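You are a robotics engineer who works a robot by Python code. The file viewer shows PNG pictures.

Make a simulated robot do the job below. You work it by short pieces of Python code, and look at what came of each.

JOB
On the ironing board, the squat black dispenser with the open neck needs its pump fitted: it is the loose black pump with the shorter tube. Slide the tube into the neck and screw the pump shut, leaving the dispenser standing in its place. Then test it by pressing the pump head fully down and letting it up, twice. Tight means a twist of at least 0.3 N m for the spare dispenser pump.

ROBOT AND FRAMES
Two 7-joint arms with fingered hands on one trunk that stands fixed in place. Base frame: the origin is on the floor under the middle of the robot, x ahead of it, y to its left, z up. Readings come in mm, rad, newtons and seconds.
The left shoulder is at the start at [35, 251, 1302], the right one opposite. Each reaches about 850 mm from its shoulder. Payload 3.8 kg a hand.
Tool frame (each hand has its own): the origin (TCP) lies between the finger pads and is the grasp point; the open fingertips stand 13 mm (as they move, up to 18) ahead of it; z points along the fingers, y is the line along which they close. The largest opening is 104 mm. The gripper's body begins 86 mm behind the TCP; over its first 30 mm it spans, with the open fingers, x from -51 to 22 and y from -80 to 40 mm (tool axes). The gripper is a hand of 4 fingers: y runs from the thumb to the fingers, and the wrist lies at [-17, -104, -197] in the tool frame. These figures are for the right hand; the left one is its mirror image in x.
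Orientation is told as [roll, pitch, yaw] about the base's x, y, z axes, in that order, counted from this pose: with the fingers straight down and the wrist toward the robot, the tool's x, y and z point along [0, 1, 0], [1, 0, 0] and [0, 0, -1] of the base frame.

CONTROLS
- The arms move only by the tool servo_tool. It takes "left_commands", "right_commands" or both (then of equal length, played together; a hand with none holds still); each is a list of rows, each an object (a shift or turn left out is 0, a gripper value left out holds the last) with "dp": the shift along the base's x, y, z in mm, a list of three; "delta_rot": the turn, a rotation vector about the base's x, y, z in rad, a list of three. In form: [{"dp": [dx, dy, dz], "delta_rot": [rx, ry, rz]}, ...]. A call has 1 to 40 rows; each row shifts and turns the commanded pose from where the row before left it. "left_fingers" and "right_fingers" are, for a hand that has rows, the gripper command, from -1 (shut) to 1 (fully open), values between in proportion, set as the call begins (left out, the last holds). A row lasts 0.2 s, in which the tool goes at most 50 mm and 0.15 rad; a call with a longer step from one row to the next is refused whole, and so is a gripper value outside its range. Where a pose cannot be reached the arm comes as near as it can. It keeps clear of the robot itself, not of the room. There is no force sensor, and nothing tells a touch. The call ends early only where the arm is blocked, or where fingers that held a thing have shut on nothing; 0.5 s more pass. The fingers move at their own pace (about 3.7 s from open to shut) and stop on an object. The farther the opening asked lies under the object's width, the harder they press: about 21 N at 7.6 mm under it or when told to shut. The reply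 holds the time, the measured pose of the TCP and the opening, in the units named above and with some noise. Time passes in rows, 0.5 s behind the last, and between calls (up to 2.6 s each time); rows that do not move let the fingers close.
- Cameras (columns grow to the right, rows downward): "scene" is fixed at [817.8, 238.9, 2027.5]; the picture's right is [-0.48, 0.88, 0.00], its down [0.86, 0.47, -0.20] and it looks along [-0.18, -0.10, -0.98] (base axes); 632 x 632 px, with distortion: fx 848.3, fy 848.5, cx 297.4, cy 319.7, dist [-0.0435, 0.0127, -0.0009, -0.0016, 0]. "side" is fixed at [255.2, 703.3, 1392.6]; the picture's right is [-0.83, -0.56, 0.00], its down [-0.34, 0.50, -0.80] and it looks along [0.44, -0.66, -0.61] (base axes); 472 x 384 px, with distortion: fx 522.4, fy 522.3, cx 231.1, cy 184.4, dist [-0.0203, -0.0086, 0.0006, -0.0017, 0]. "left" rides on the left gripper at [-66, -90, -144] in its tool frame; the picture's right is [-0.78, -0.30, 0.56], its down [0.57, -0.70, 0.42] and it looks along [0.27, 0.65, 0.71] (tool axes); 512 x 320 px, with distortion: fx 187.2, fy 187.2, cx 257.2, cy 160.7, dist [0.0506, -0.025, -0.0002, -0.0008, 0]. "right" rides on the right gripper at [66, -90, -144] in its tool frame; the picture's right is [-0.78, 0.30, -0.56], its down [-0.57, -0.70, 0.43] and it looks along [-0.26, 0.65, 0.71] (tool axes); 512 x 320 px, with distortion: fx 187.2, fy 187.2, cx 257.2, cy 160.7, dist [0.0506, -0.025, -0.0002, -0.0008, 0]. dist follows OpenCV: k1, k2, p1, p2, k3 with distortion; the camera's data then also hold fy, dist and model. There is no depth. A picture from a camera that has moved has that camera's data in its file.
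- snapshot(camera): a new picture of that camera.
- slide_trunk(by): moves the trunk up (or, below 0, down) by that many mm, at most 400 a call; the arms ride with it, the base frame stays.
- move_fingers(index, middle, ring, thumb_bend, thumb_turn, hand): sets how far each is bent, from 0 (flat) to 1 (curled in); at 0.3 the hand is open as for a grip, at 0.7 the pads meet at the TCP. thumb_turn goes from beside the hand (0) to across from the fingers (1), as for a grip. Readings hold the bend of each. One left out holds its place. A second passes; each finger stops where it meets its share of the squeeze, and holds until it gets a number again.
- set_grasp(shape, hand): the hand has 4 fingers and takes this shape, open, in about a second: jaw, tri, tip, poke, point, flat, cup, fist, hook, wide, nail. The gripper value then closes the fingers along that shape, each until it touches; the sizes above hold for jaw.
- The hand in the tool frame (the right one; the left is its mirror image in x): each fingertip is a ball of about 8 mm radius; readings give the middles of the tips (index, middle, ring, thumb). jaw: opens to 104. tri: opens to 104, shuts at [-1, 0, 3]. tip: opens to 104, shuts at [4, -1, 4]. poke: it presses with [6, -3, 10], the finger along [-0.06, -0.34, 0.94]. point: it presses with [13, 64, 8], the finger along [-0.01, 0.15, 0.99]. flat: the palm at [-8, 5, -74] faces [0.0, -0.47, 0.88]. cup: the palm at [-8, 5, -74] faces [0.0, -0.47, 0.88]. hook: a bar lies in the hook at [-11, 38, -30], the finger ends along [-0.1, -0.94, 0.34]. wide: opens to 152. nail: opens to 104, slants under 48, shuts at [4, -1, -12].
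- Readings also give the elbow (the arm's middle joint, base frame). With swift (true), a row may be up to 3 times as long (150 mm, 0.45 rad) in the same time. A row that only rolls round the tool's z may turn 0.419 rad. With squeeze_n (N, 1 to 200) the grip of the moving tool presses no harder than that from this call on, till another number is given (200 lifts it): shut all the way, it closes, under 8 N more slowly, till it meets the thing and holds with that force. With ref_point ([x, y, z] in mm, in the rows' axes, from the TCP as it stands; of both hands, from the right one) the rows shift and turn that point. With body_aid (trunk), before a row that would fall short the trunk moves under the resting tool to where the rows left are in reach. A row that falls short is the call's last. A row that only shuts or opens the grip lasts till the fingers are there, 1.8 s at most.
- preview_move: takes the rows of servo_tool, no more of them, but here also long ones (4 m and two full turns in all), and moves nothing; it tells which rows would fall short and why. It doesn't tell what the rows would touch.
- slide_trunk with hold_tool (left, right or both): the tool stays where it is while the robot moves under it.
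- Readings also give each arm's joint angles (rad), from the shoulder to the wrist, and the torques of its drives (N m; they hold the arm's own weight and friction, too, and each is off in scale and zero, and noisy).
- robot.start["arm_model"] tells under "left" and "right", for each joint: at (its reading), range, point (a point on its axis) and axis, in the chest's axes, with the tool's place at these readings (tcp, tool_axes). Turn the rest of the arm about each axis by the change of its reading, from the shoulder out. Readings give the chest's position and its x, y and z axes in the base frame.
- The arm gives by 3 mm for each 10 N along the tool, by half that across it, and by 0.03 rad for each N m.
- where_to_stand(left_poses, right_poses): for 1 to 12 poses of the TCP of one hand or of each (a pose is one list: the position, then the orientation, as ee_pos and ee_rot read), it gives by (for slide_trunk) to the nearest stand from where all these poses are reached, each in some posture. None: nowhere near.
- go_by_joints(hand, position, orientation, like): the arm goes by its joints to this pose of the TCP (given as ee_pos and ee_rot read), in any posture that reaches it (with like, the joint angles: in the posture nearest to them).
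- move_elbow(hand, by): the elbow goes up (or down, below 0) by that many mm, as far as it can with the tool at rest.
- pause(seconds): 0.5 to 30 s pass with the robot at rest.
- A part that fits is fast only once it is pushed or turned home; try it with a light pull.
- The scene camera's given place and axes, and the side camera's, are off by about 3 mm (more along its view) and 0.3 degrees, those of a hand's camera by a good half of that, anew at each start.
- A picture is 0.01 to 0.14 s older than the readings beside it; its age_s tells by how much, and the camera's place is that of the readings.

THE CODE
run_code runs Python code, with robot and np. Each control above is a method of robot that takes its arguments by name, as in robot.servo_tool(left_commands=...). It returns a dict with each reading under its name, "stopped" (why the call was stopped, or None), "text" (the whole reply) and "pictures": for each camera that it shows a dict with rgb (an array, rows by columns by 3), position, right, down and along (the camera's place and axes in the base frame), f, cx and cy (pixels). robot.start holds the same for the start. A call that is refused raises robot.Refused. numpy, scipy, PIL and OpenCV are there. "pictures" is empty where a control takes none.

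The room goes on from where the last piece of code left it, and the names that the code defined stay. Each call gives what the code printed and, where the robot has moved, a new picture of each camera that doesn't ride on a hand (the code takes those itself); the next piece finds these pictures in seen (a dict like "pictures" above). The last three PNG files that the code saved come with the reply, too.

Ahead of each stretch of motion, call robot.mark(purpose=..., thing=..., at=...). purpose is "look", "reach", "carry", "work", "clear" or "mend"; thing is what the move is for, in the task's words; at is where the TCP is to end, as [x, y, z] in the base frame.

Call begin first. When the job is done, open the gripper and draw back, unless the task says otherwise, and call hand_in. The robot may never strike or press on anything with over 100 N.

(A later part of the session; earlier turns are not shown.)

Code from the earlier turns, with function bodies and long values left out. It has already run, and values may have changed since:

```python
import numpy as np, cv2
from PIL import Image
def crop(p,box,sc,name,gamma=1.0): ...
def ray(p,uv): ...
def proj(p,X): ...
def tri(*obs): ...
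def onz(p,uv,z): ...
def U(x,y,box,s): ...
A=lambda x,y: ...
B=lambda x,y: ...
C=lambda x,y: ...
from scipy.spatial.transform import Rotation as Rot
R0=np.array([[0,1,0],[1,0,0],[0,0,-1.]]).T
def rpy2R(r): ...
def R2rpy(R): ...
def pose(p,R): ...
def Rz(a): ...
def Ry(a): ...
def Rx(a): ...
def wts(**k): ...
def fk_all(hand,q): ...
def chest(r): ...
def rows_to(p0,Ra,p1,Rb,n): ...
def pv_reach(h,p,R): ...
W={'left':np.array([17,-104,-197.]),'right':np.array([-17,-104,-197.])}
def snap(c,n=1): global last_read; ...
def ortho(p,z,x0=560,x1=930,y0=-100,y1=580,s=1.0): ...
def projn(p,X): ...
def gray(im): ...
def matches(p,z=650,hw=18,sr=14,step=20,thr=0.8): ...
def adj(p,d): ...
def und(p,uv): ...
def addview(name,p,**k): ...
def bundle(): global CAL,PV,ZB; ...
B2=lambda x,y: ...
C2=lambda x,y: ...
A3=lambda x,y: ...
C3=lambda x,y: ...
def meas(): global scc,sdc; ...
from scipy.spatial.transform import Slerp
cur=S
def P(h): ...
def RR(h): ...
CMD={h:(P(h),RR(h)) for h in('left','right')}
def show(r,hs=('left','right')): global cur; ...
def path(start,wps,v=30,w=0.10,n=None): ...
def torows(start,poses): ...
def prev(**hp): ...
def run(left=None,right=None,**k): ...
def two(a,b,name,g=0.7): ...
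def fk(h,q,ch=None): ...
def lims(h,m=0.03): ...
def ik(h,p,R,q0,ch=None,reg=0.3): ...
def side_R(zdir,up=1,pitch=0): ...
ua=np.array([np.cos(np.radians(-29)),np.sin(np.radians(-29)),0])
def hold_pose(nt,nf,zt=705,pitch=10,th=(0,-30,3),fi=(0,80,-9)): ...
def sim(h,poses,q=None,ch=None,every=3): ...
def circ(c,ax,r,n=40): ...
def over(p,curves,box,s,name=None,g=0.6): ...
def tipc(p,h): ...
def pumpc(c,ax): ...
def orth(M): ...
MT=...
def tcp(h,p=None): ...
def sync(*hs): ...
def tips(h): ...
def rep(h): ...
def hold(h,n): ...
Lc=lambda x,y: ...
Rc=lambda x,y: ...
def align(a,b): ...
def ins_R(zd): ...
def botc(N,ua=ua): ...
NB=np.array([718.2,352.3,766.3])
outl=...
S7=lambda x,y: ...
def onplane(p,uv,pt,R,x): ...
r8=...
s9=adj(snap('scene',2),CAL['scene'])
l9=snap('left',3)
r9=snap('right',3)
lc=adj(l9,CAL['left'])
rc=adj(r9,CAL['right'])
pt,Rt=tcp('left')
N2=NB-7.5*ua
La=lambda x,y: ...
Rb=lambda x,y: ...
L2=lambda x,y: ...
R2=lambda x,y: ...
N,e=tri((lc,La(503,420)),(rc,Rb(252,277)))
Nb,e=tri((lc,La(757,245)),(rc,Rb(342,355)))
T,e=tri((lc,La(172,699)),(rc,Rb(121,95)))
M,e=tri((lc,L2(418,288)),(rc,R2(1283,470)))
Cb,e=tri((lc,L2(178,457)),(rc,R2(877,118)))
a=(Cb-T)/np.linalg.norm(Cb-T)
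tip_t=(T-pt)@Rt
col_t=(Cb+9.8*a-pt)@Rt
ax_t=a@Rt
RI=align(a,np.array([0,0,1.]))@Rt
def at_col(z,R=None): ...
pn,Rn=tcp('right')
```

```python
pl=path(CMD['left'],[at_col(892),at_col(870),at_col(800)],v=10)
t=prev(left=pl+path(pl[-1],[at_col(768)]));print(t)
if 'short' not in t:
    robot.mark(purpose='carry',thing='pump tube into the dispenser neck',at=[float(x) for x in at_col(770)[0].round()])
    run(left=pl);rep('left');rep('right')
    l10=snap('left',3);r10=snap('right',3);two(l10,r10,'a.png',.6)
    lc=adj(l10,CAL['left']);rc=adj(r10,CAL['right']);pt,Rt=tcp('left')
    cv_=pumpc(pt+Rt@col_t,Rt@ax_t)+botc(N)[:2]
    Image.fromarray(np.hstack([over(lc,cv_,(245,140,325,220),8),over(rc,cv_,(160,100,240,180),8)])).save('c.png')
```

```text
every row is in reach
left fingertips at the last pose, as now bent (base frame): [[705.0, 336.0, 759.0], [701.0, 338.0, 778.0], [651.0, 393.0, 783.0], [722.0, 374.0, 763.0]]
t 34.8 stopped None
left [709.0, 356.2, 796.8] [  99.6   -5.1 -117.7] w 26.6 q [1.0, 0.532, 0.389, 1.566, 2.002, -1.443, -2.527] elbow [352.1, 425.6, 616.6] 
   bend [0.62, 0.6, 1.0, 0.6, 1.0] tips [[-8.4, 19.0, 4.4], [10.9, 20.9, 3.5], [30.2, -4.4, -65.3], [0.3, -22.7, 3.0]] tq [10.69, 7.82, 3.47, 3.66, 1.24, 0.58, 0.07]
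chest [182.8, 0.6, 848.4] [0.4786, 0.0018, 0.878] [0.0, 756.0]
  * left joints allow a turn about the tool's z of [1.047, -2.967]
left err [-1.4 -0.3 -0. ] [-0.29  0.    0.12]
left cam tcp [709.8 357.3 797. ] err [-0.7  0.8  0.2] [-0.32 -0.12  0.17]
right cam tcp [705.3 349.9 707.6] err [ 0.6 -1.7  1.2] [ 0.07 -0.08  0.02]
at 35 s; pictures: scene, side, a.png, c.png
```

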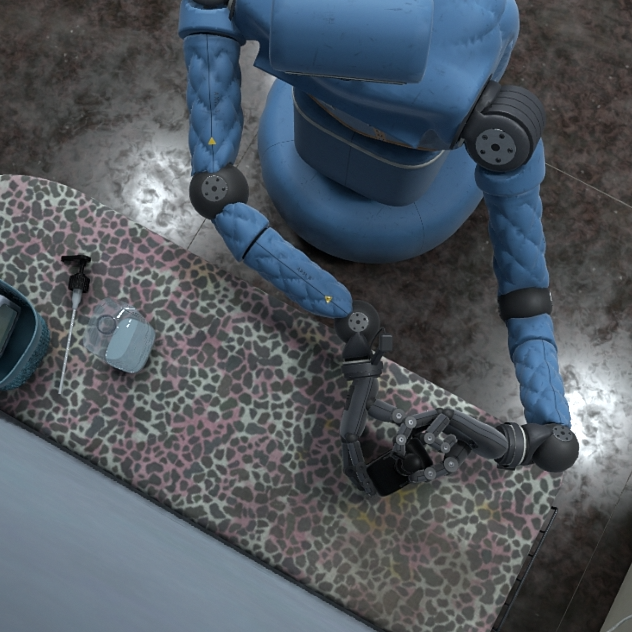

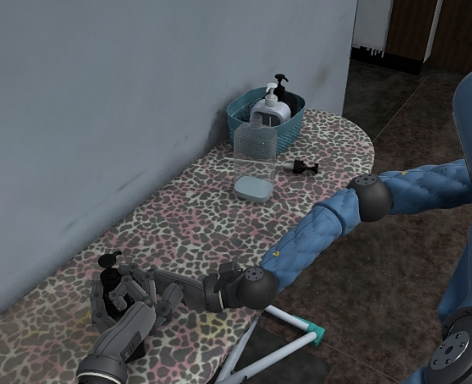

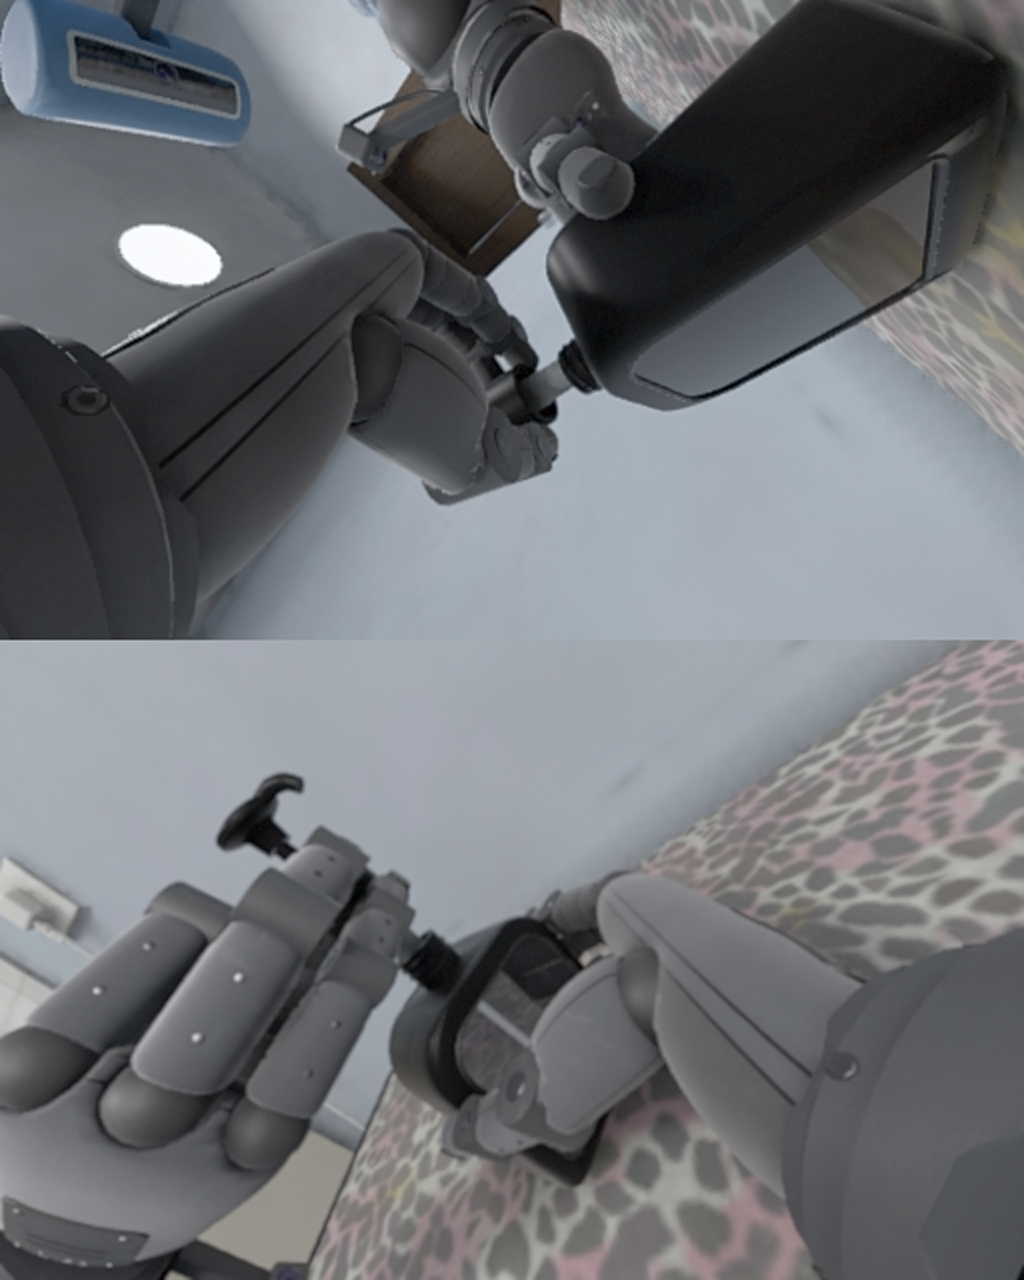

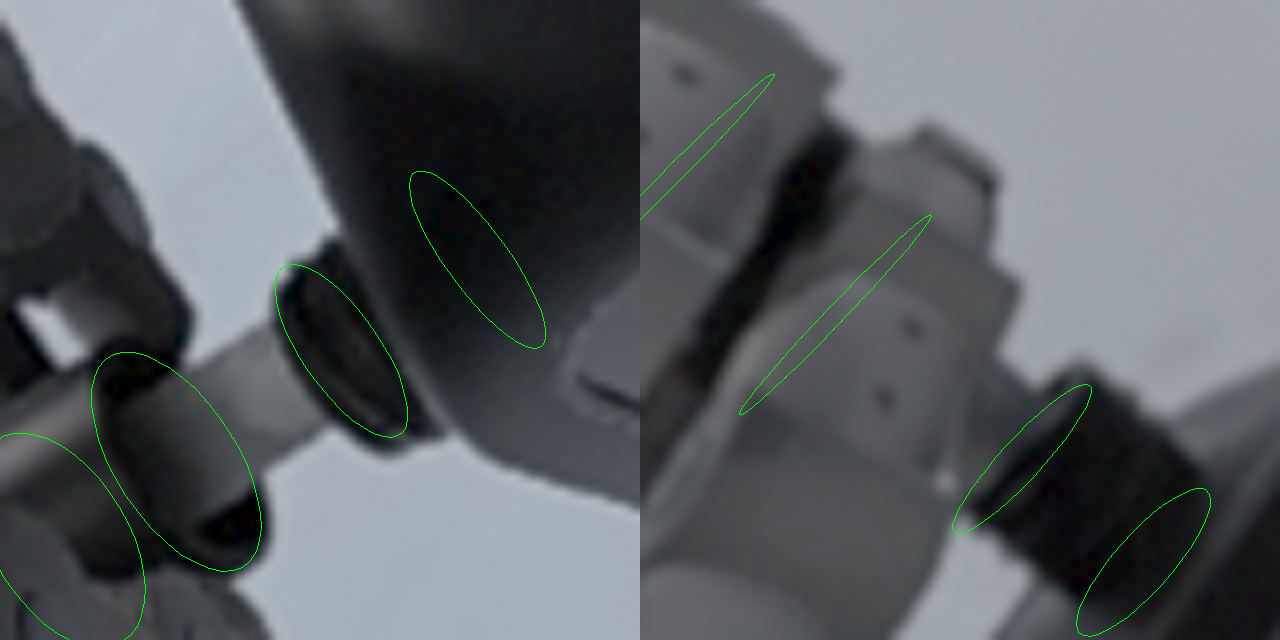

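```python
N=N+1.2*ua
sync('left')
pl=path(CMD['left'],[at_col(771)],v=6)
run(left=pl);rep('left');rep('right')
def look(n=3):
    global lc,rc,pt,Rt,lp,rp
    lp=snap('left',n);rp=snap('right',n);two(lp,rp,'a.png',.6)
    lc=adj(lp,CAL['left']);rc=adj(rp,CAL['right']);pt,Rt=tcp('left')
look()
cv_=pumpc(pt+Rt@col_t,Rt@ax_t)+botc(N)[:2]
Image.fromarray(np.hstack([over(lc,cv_,(235,140,315,220),8),over(rc,cv_,(100,50,260,210),4)])).save('c.png')
```

```text
t 36.4 stopped None
left [710.3, 354.7, 768.6] [  99.3   -5.  -117.6] w 26.6 q [0.96, 0.508, 0.394, 1.545, 1.993, -1.459, -2.59] elbow [345.8, 416.2, 607.5] 
   bend [0.62, 0.6, 1.0, 0.6, 1.0] tips [[-8.4, 19.0, 4.4], [10.9, 20.9, 3.5], [30.2, -4.4, -65.3], [0.3, -22.7, 3.0]] tq [10.63, 6.92, 2.66, 3.44, 1.34, 0.36, 0.04]
chest [182.8, 0.6, 848.4] [0.4786, 0.0018, 0.878] [0.0, 756.0]
  * left joints allow a turn about the tool's z of [0.873, -3.142]
left err [-1.2 -1.2  0.8] [-0.06  0.2   0.21]
left cam tcp [709.8 355.2 766.9] err [-1.6 -0.7 -0.9] [0.15 0.24 0.2 ]
right cam tcp [704.3 348.3 707.6] err [-0.3 -3.2  1.1] [ 0.02 -0.07 -0.01]
at 36 s; pictures: scene, side, a.png, c.png
```

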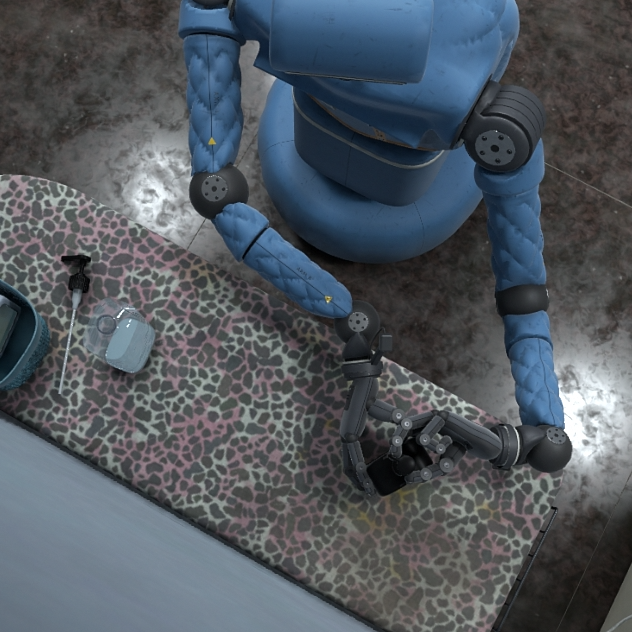

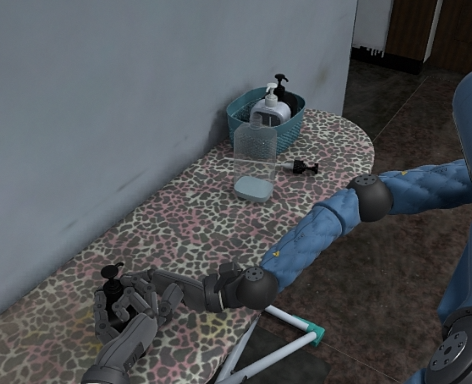

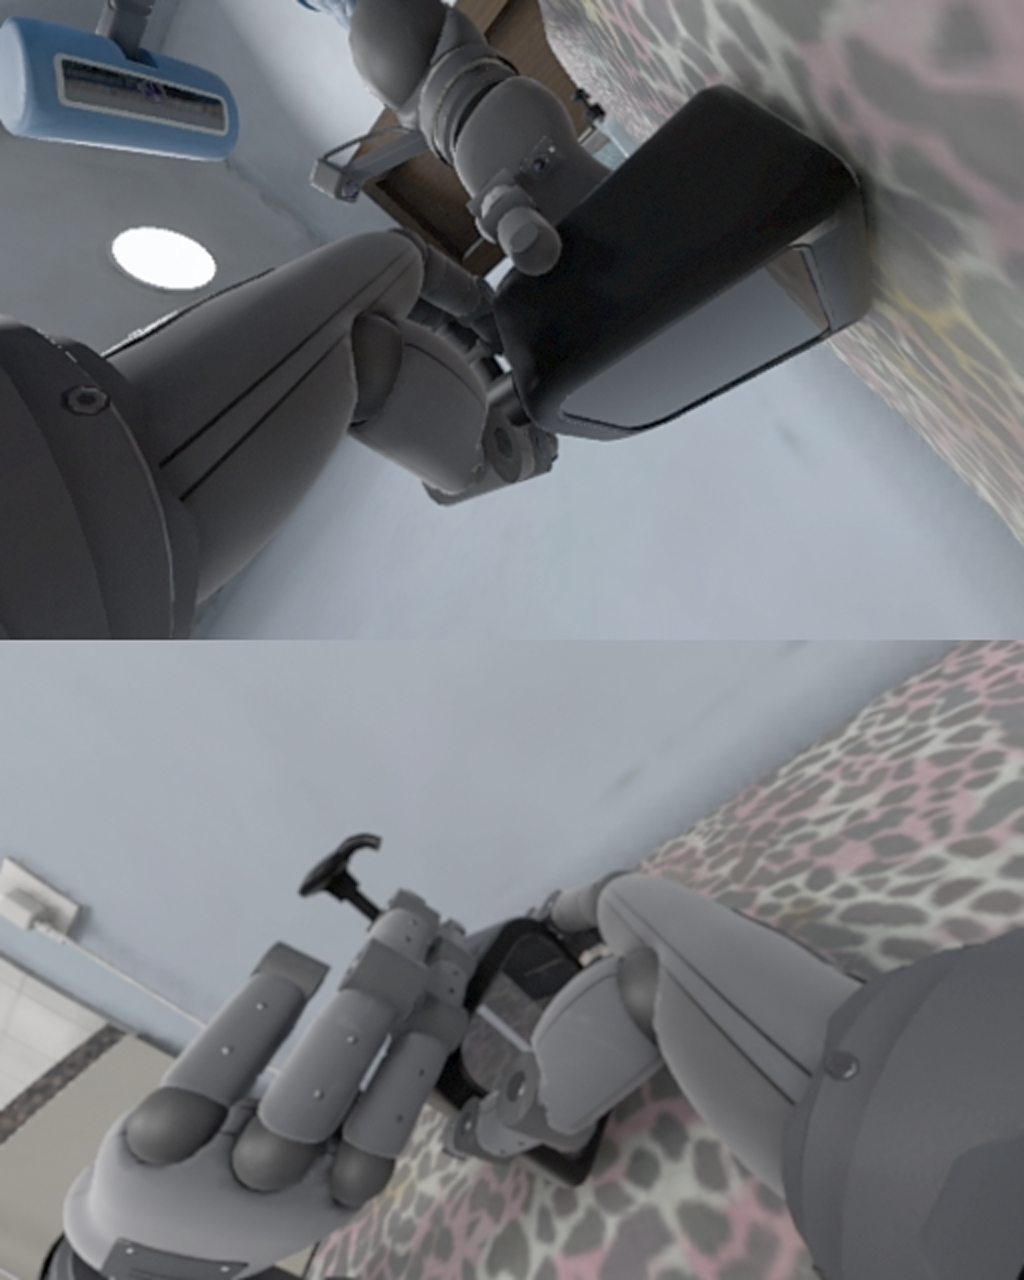

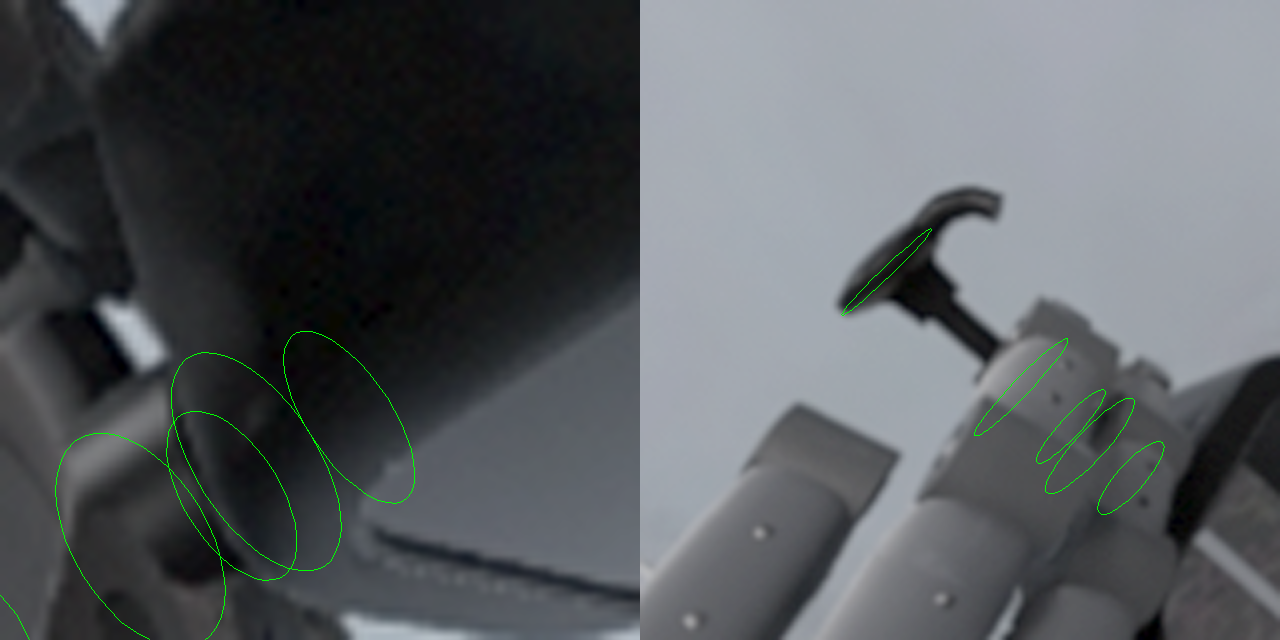

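```python
a_=gray(r10['rgb'])[20:120,400:500];b_=gray(rp['rgb'])[20:120,400:500]
print('right cam image shift',cv2.phaseCorrelate(a_,b_))
def top(yaw,z,off=(0,0,0)):
    R=Rz(yaw)@R0;return (np.r_[N[:2],z]-R@np.array(off,float),R)
p0,Rs=CMD['left']
for y0 in [30,50,70,90]:
    sl=Slerp([0,1],Rot.from_matrix([Rs,Rz(y0)@R0]))
    pl=path(CMD['left'],[(p0+[0,0,45]-25*Rs[:,2],sl(.08).as_matrix()),([690,368,850],sl(.5).as_matrix()),top(y0,840)],w=.13)
    d=path(pl[-1],[top(y0,772)],n=2)
    s=[top(y,772) for y in np.arange(y0-20,-171,-20)]
    print(y0,len(pl),len(pl)+2,prev(left=(pl+d+s)[:40]).split('\n')[0][:250])
```

```text
right cam image shift ((0.039753823780650066, -0.0899312300290589), 0.9910916069030762)
30 23 25 left hand would fall short: row 33, 34, 35 (row 33: joint 5, 6 at its end (1 is at the shoulder); short by 1.0 mm and 0.244 rad; no clear posture reaches the last pose from here; it does with the tool turned by [0.087, -0.524, 0.0] rad about the base
50 25 27 left hand would fall short: row 21, 22, 23, 24, 25, 26, 27, 28, 29, 30, 31, 32, 33, 34, 35, 36, 37, 38 (row 21: the arm would meet the other arm; short by 4.0 mm and 0.157 rad; no clear posture reaches the last pose from here; it does with the tool t
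70 26 28 left hand would fall short: row 8, 9, 10, 11, 12, 13, 14, 15, 16, 17, 18, 19, 20, 21, 22, 23, 24, 25, 26, 27, 28, 29, 30, 31, 32, 38, 39, 40 (row 8: joint 6, 7 at its end (1 is at the shoulder); short by 5.0 mm and 0.157 rad; no clear posture reaches
90 25 27 left hand would fall short: row 8, 9, 10, 11, 12, 13, 14, 15, 16, 17, 18, 19, 20, 21, 22, 23, 24, 25, 26, 27, 28, 29, 30, 31, 32, 38, 39, 40 (row 8: joint 6, 7 at its end (1 is at the shoulder); short by 2.0 mm and 0.052 rad; no clear posture reaches
at 36 s; pictures: scene, side
```

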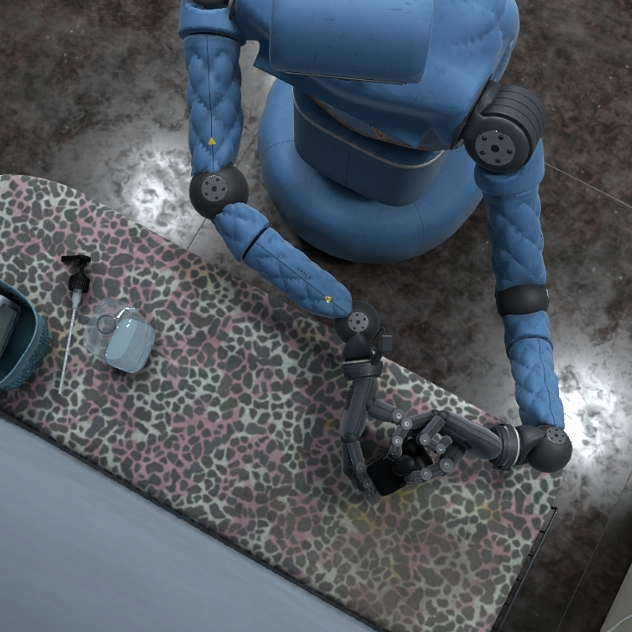

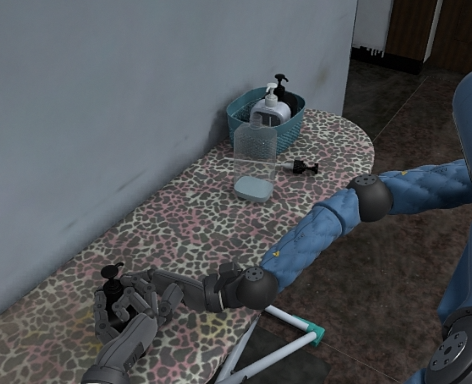

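```python
for yaw in [80,60,40,20,0,-30,-60,-90,-110,-120,-130]:
    p,R=top(yaw,772);best=None
    for q3 in [-0.3,-0.8,-1.3,-1.8]:
        q,e=ik('left',p+[-3,-1,3],R,np.array([2.0,0.5,q3,1.2,1.2,-1.7,np.radians(yaw)*.9+.5]),reg=.5)
        print(yaw,round(e,1),q.round(2),fk('left',q)[2][3].round(),end=' | ') if q3 in(-0.8,-1.8) else None
    print()
def trans(y0,ztop=838):
    rel=Rot.from_matrix((Rz(-117)@R0).T@Rs).as_rotvec()
    def RRf(fy,fp): return Rz(-117+fy*(y0+117))@R0@Rot.from_rotvec(rel*(1-fp)).as_matrix()
    return path(CMD['left'],[(p0+[0,0,45]-25*Rs[:,2],RRf(.02,.1)),([684,372,838],RRf(.2,.35)),([692,366,846],RRf(.45,.6)),([704,360,844],RRf(.72,.82)),top(y0,ztop)],w=.135)
for y0 in [20,30,40,50,60]:
    pl=trans(y0)
    d=path(pl[-1],[top(y0,772)],n=1)
    s=[top(y,772) for y in [0,-30,-60,-80,-90,-100,-110,-115,-120,-125,-130]]
    print(y0,len(pl),prev(left=(pl+d+s)[:40]).split('\n')[0][:200])
```

```text
80 0.0 [ 2.47  0.71 -1.78  1.49  1.29 -1.98  2.01] [443. 437. 939.] | 80 0.0 [ 2.47  0.71 -1.78  1.49  1.29 -1.98  2.01] [443. 437. 939.] | 
60 0.0 [ 2.25  0.83 -1.43  1.65  1.05 -1.98  1.67] [433. 467. 889.] | 60 0.0 [ 2.37  0.83 -1.6   1.65  1.14 -1.9   1.71] [426. 467. 913.] | 
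40 0.0 [ 1.95  0.87 -0.99  1.75  0.87 -1.95  1.25] [427. 478. 830.] | 40 0.0 [ 2.33  0.94 -1.53  1.75  1.12 -1.72  1.4 ] [404. 492. 899.] | 
20 0.0 [ 1.86  0.93 -0.86  1.78  0.96 -1.78  0.92] [408. 494. 817.] | 20 0.0 [ 2.29  1.04 -1.46  1.78  1.18 -1.53  1.05] [382. 511. 887.] | 
0 0.0 [ 1.78  0.97 -0.75  1.74  1.1  -1.63  0.55] [396. 503. 807.] | 0 0.0 [ 2.25  1.1  -1.4   1.74  1.32 -1.36  0.65] [367. 523. 878.] | 
-30 0.0 [ 1.72  0.93 -0.61  1.57  1.36 -1.59 -0.06] [400. 497. 795.] | -30 0.0 [ 2.17  1.1  -1.31  1.57  1.65 -1.28 -0.04] [368. 523. 868.] | 
-60 0.0 [ 1.78  0.81 -0.56  1.28  1.54 -1.76 -0.65] [430. 471. 799.] | -60 0.0 [ 2.11  0.98 -1.21  1.28  1.91 -1.47 -0.7 ] [400. 501. 861.] | 
-90 0.0 [ 1.96  0.68 -0.72  0.9   1.67 -1.98 -1.23] [462. 437. 837.] | -90 0.0 [ 2.13  0.77 -1.17  0.9   1.99 -1.81 -1.27] [447. 455. 870.] | 
-110 0.0 [ 2.3   0.6  -1.58  0.57  2.22 -1.98 -1.74] [473. 407. 905.] | -110 0.0 [ 2.3   0.6  -1.58  0.57  2.22 -1.98 -1.74] [473. 407. 905.] | 
-120 4.1 [ 2.46  0.46 -2.39  0.46  2.83 -1.98 -2.09] [481. 375. 936.] | -120 4.1 [ 2.46  0.46 -2.39  0.46  2.83 -1.98 -2.09] [481. 375. 936.] | 
-130 13.4 [ 2.5   0.45 -2.46  0.54  2.83 -1.98 -2.24] [479. 372. 946.] | -130 13.4 [ 2.5   0.45 -2.46  0.54  2.83 -1.98 -2.24] [479. 372. 946.] | 
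20 25 left hand would fall short: row 36, 37 (row 36: joint 5, 6 at its end (1 is at the shoulder); short by 2.0 mm and 0.122 rad; no clear posture reaches the last pose from here; it does with the tool tur
30 26 left hand would fall short: row 37, 38 (row 37: joint 5, 6 at its end (1 is at the shoulder); short by 2.0 mm and 0.122 rad; no clear posture reaches the last pose from here; it does with the tool tur
40 27 left hand would fall short: row 38, 39 (row 38: joint 5, 6 at its end (1 is at the shoulder); short by 3.0 mm and 0.122 rad; no clear posture reaches the last pose from here; it does with the tool tur
50 28 left hand would fall short: row 39, 40 (row 39: joint 5, 6 at its end (1 is at the shoulder); short by 2.0 mm and 0.122 rad; no clear posture reaches the last pose from here; it does with the tool tur
60 29 left hand would fall short: row 40 (row 40: joint 5, 6 at its end (1 is at the shoulder); short by 3.0 mm and 0.122 rad; no clear posture reaches the last pose from here; it does with the tool turned
at 36 s; pictures: scene, side
```

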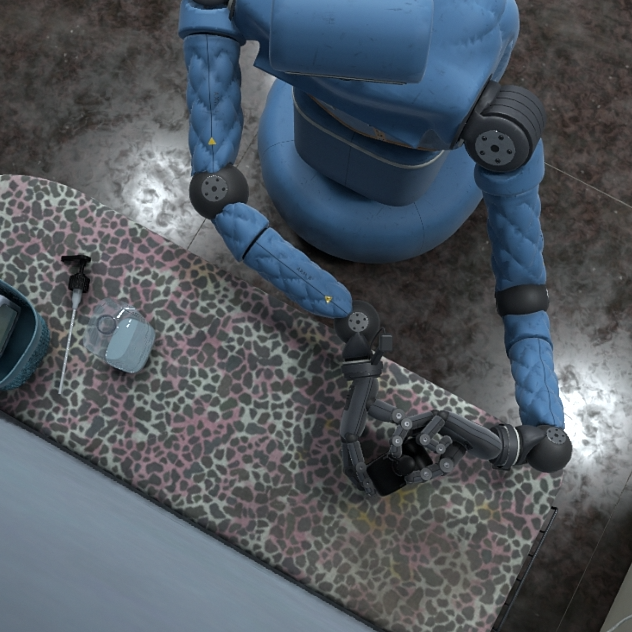

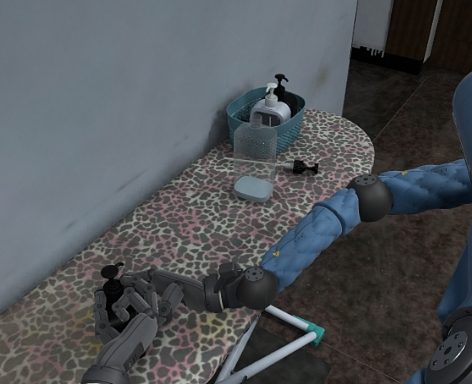

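```python
def seg(a,b,r,n=6): return [np.r_[np.array(a)*(1-t)+np.array(b)*t,r] for t in np.linspace(0,1,n)]
def handm(w,ringcurl):
    f=(w-26)/78.;L=lambda a,b:np.array(a)*(1-f)+np.array(b)*f
    o=[]
    for x,xt in [(-14,-10),(10,11),(33,33)]:
        ch=[(x,30,-80),L((x,46,-33),(x,54,-38)),L((xt,34,-6),(xt,60,-13)),L((xt,21,4),(xt,60,4))]
        if x==33 and ringcurl: ch=[(33,26,-84),(32,17,-41),(31,-4,-50),(30,-4,-65)]
        for a,b in zip(ch,ch[1:]): o+=seg(a,b,9.5)
        o+=seg((x,30,-80),(x,-30,-115),15)
    ch=[(0,-27,-91),L((0,-42,-49),(0,-46,-51)),L((0,-28.5,-18),(0,-52,-18)),L((0,-21,3),(0,-60,1))]
    for a,b,r in zip(ch,ch[1:],[15,11,9]): o+=seg(a,b,r)
    return np.array(o)
def pumpm(zc,nd):
    c=np.r_[N[:2],zc];u=np.array([np.cos(np.radians(nd)),np.sin(np.radians(nd)),0])
    o=seg(c-[0,0,3],c+[0,0,3],14.2)+seg(c,c+[0,0,40],6)+seg(c+[0,0,43],c+[0,0,42]+22*u,3)+seg(c+[0,0,42]+22*u,c+[0,0,36]+28*u,2.5)
    o+=[np.r_[q,2.5] for q in circ(c+[0,0,43],[0,0,1],12,16)]
    return np.array(o)
def clear(poses,Hm,Pm):
    o=[]
    for p,R in poses:
        X=Hm[:,:3]@R.T+p;D=np.linalg.norm(X[:,None]-Pm[None,:,:3],axis=2)-Hm[:,3,None]-Pm[None,:,3];o.append(D.min())
    return np.round(o).astype(int)
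sdn=adj(snap('side',3),CAL['side']);scn=adj(snap('scene',3),CAL['scene'])
def noz(zc,nd):
    c=np.r_[N[:2],zc];u=np.array([np.cos(np.radians(nd)),np.sin(np.radians(nd)),0]);return [[c+[0,0,44],c+[0,0,42]+22*u,c+[0,0,36]+28*u]]+pumpc(c,np.array([0,0,1.]))
Image.fromarray(np.hstack([over(sdn,noz(770,-80),(85,250,145,310),8),over(scn,noz(770,-80),(370,435,430,495),8),over(rc,noz(770,-80),(140,85,200,145),8)])).save('c.png')
pl=trans(50);print(clear(pl,handm(64,True),pumpm(770,-80)))
```

```text
[17 18 22 20 19 18 17 16 15 15 15 15 14 13 15 16 17 17 18 19 20 22 23 24
 24 24 24 24]
at 36 s; pictures: c.png
```

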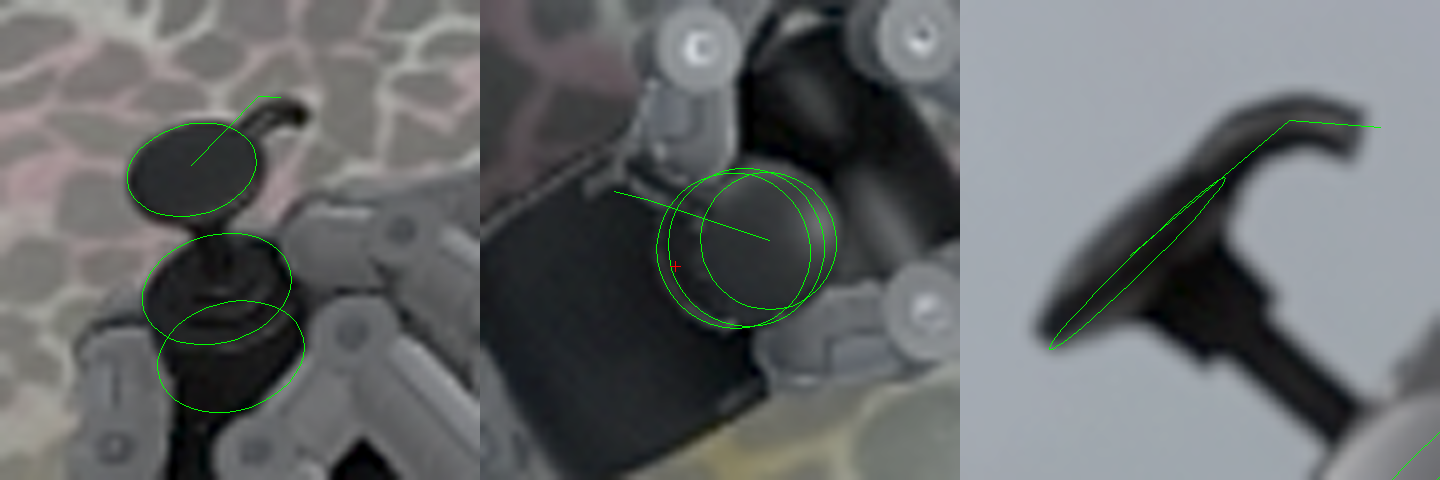

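```python
pl=hold('left',4)+trans(50,836)
t=prev(left=pl);print(t)
if 'short' not in t:
    robot.mark(purpose='reach',thing='pump collar, from above for screwing',at=[float(x) for x in top(50,773)[0].round()])
    run(left=pl,left_fingers=0.23);rep('left');rep('right')
    look()
    sdn=adj(snap('side',3),CAL['side']);scn=adj(snap('scene',3),CAL['scene'])
    cv_=noz(770,-90)+botc(N)[:2]
    Image.fromarray(np.hstack([over(sdn,cv_,(75,250,155,350),8),over(rc,cv_,(145,85,245,185),8)])).save('c.png')
```

```text
every row is in reach
left fingertips at the last pose, as now bent (base frame): [[731.0, 362.0, 832.0], [718.0, 376.0, 833.0], [687.0, 369.0, 901.0], [699.0, 336.0, 833.0]]
t 44.5 stopped None
left [714.2, 352.8, 835.5] [-0.1  0.  50.2] w 64.4 q [2.269, 0.805, -1.246, 1.6, 1.016, -2.026, 1.403] elbow [434.1, 465.4, 900.9] 
   bend [0.45, 0.46, 0.95, 0.46, 0.99] tips [[-10.9, 38.9, 4.2], [10.4, 40.5, 4.5], [30.2, -7.0, -54.3], [-0.4, -41.1, 3.1]] tq [12.84, -2.16, 9.45, -0.19, -0.92, 0.14, 0.02]
chest [182.8, 0.4, 848.6] [0.4784, 0.0015, 0.8781] [0.0, 756.0]
  * left joints allow a turn about the tool's z of [2.443, -1.222]
left err [ 0.3 -1.6 -0.5] [-0.04 -0.04  0.25]
left cam tcp [713.9 353.6 834.5] err [-0.  -0.8 -1.5] [-0.04 -0.08  0.09]
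right cam tcp [704.5 348.4 707.7] err [-0.2 -3.1  1.2] [-0.01 -0.   -0.03]
at 45 s; pictures: scene, side, a.png, c.png
```

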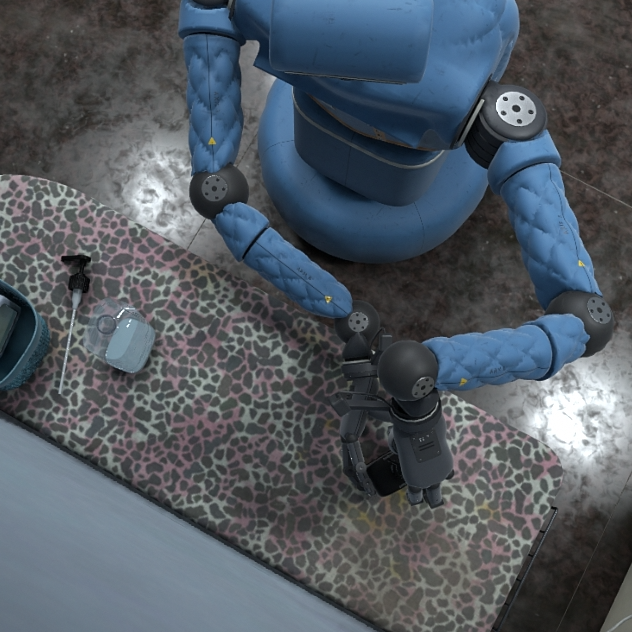

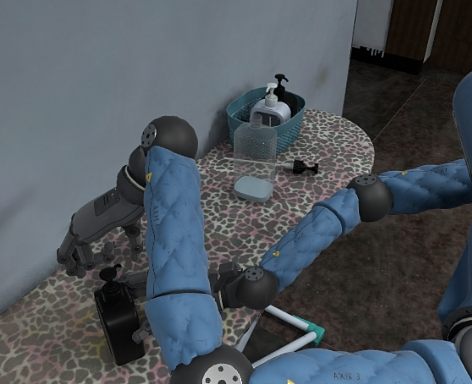

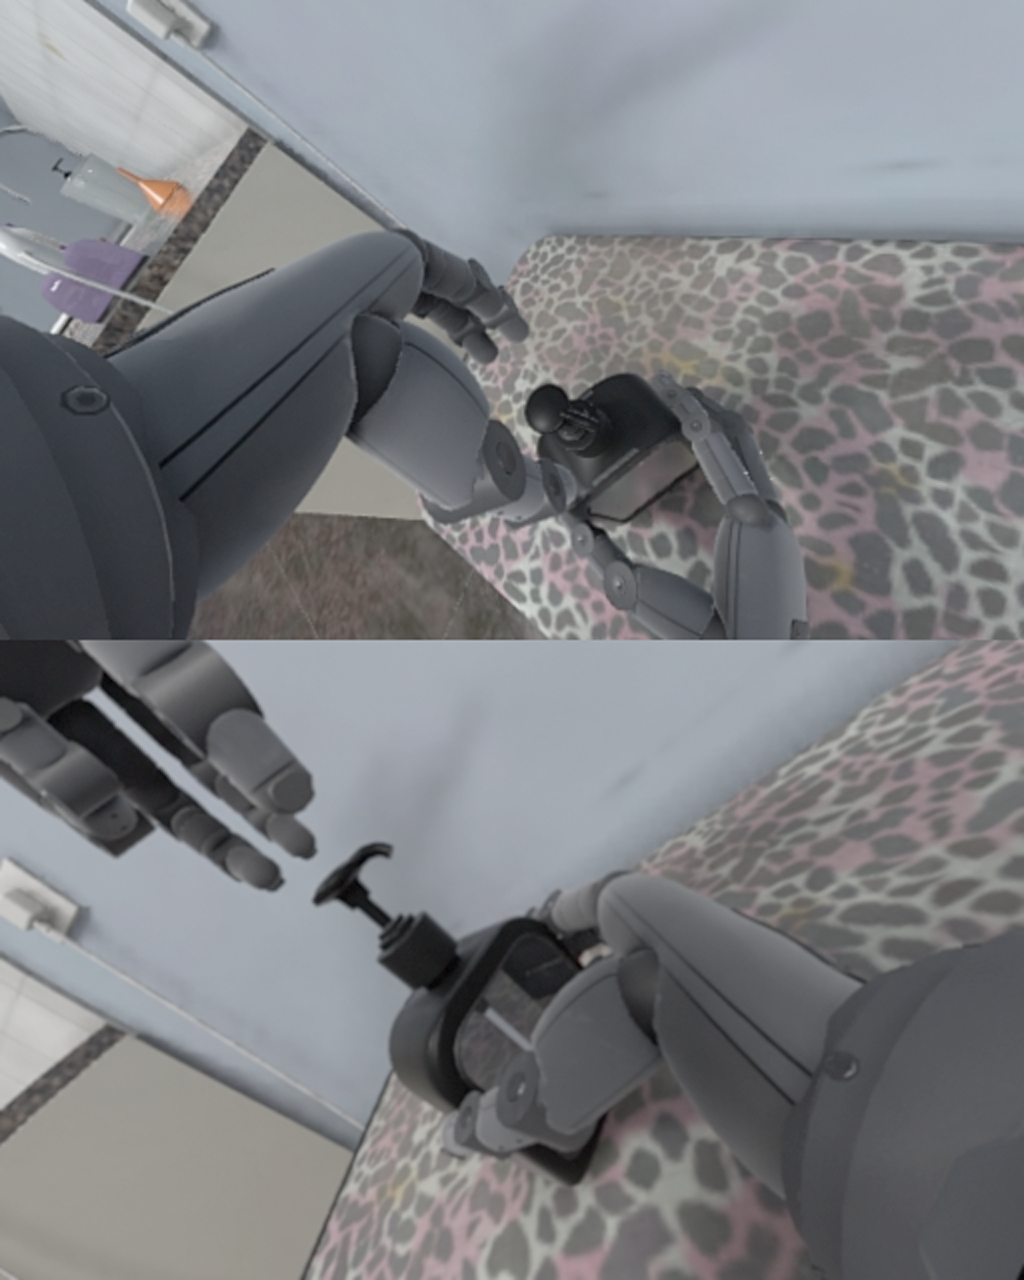

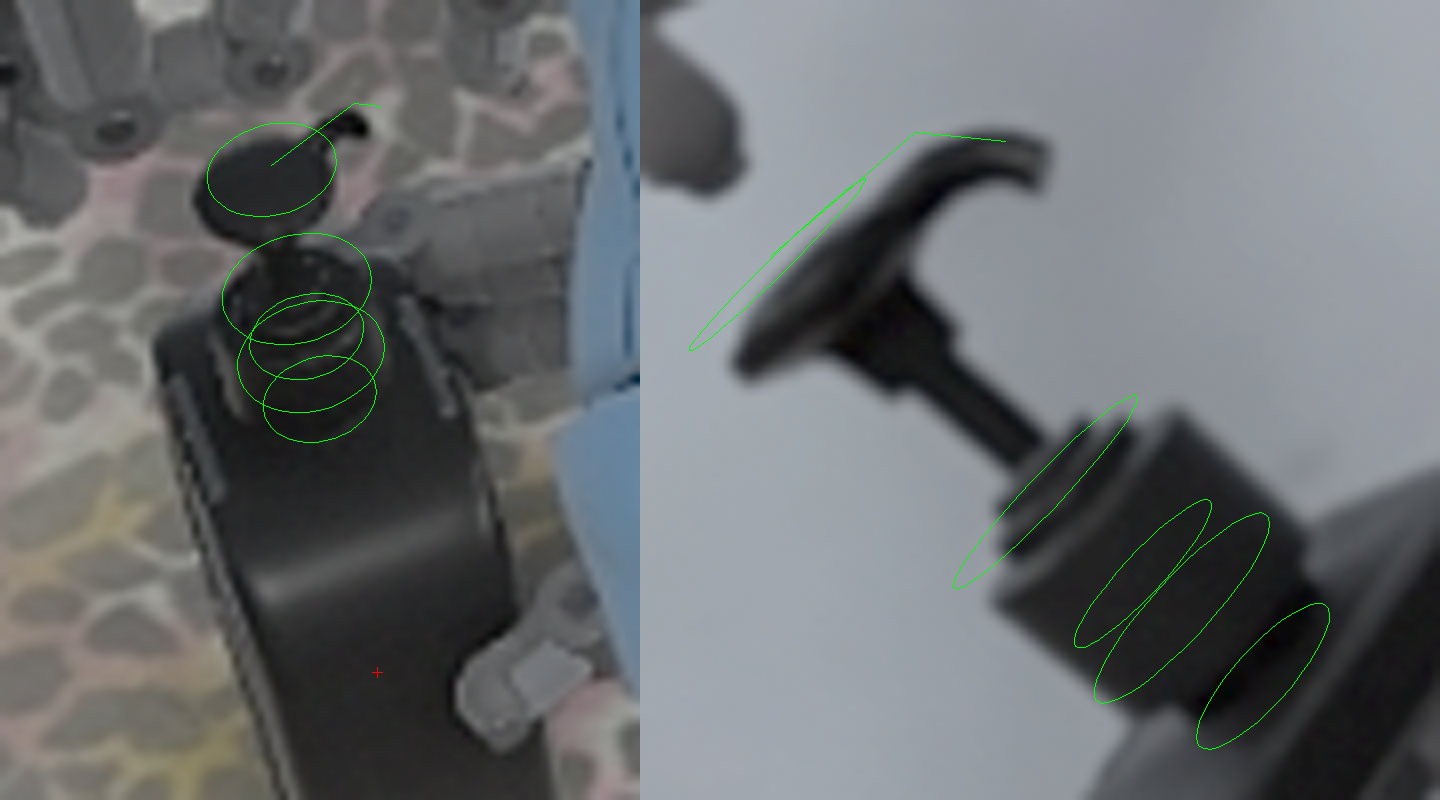

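```python
def avgcam(ps):
    q=dict(ps[-1])
    for k in ['position','right','down','along']: q[k]=np.mean([p[k] for p in ps],0)
    return q
rA=avgcam([r8,r9,r10,rp]);rp0=rp
addview('left',lp,z=640.5);addview('right',rA,z=640.5);bundle();meas()
lcb,RCAM=PV[-2],PV[-1];sdn=adj(snap('side',3),CAL['side'])
Sx=lambda x,y:U(x,y,(75,250),8);Rx_=lambda x,y:U(x-640,y,(145,85),8)
print('head',tri((sdn,Sx(262,187)),(RCAM,Rx_(818,278)),(lcb,U(546,408,(0,0),2))))
print('collar top',tri((sdn,Sx(291,303)),(RCAM,Rx_(1083,505)),(lcb,U(578,424,(0,0),2))))
print('left by texture',tcp('left',adj(lcb,-CAL['left']))[0])
cv_=noz(765,-92)
Image.fromarray(np.hstack([over(sdn,cv_,(85,255,145,335),8),over(lcb,cv_,(255,170,315,250),8),over(RCAM,cv_,(150,95,235,175),8)])).save('c.png')
for y in [50,40,35,30]: print(y,clear([top(y,770.5,(0.8,1.2,0))],handm(25,True),pumpm(765,-92)[12:]))
```

```text
left 131
right 72
z 640.4157591270045 +- 0.3452515502177079 rms 0.4899376898439473
{'scene': array([ 2.1,  3.4, -0.5, -3.7, -3.6, -0.3]), 'side': array([ 1.3, -0.5, -1.9, -1.3, -3.2, -0.1]), 'left': array([-0.4, -1.2,  3. , -0.7,  3.3,  0.2]), 'right': array([ 0.4,  0.2, -3.9,  0.1,  3.2, -0.5])}
neck (array([718. , 351.5, 766.6]), [0.2, 0.2])
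tip (array([678.4,  30.5, 654.9]), [0.0, 0.0])
collar (array([786.9,  13.8, 656.2]), [0.1, 0.1])
head (array([829.1,   7.6, 656.3]), [1.1, 1.1])
head (array([716. , 355.5, 808. ]), [0.0, 0.3, 0.3])
collar top (array([716. , 354.3, 773.9]), [0.3, 1.3, 1.2])
left by texture [713.60368873 353.19008361 834.00511711]
50 [7]
40 [9]
35 [9]
30 [9]
at 45 s; pictures: c.png
```

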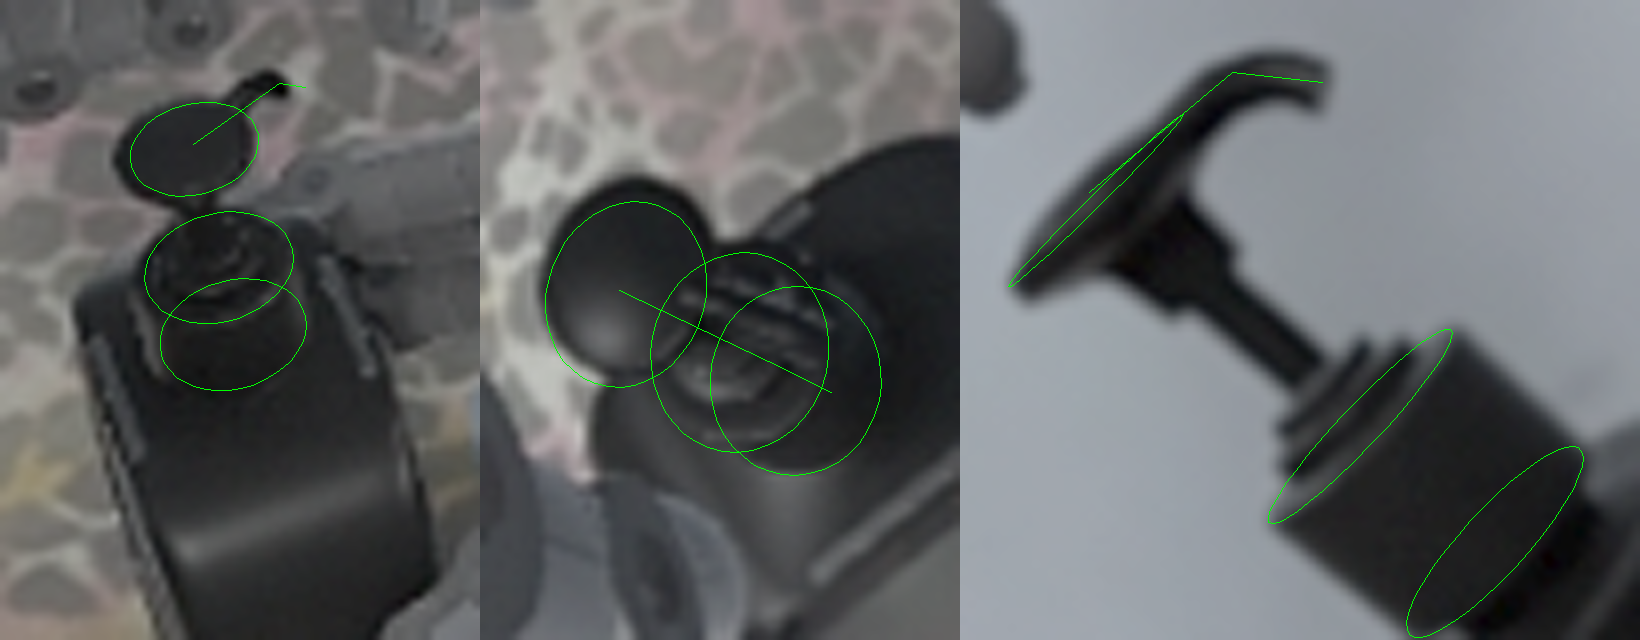

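```python
N=np.array([715.7,354.6,766.]);OFF=np.array([0.8,1.2,0])
def est(h='left'):
    p,R=tcp(h);return (p+P(h))/2,R
CMD['left']=est()
pl=path(CMD['left'],[top(48,769.5,OFF)],v=13)
print(prev(left=pl+[top(y,769,OFF) for y in np.linspace(40,-102,16)]))
run(left=pl,left_fingers=-0.2);rep('left')
def look2(zc,nd,n=2):
    global lc,lp,rp,sdn,rc
    lp=snap('left',n);rp=snap('right',n);sdn=adj(snap('side',n),CAL['side'])
    lc=adj(lp,CAL['left']);rc=dict(RCAM);rc['rgb']=rp['rgb']
    cv_=noz(zc,nd)
    a=np.hstack([over(sdn,cv_,(55,235,175,355),5),over(lc,cv_,(225,140,345,260),5)])
    b=over(rc,cv_,(120,70,320,250),6)
    Image.fromarray(a).save('a.png');Image.fromarray(b).save('b.png')
look2(764.3,-92)
```

```text
every row is in reach
left fingertips at the last pose, as now bent (base frame): [[696.0, 319.0, 766.0], [716.0, 314.0, 766.0], [745.0, 356.0, 824.0], [723.0, 395.0, 767.0]]
t 46.6 stopped None
left [714.1, 352.6, 769.4] [ 0.   0.3 47.8] w 42.3 q [2.253, 0.887, -1.421, 1.714, 1.063, -1.859, 1.499] elbow [413.4, 479.9, 887.8] 
   bend [0.54, 0.54, 0.95, 0.53, 1.0] tips [[-8.8, 27.8, 4.6], [10.6, 28.7, 3.9], [30.2, -7.0, -54.3], [0.0, -30.5, 1.8]] tq [12.88, -2.27, 9.59, -0.48, -0.99, 0.18, 0.06]
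chest [184.2, 1.6, 848.5] [0.4794, 0.0016, 0.8776] [0.0, 756.0]
  * left joints allow a turn about the tool's z of [2.618, -1.571]
left err [-1.4 -0.6 -0.1] [-0.21  0.19 -0.22]
left cam tcp [713.1 353.  769. ] err [-2.4 -0.2 -0.5] [-0.15  0.25 -0.3 ]
at 47 s; pictures: scene, side, a.png, b.png
```

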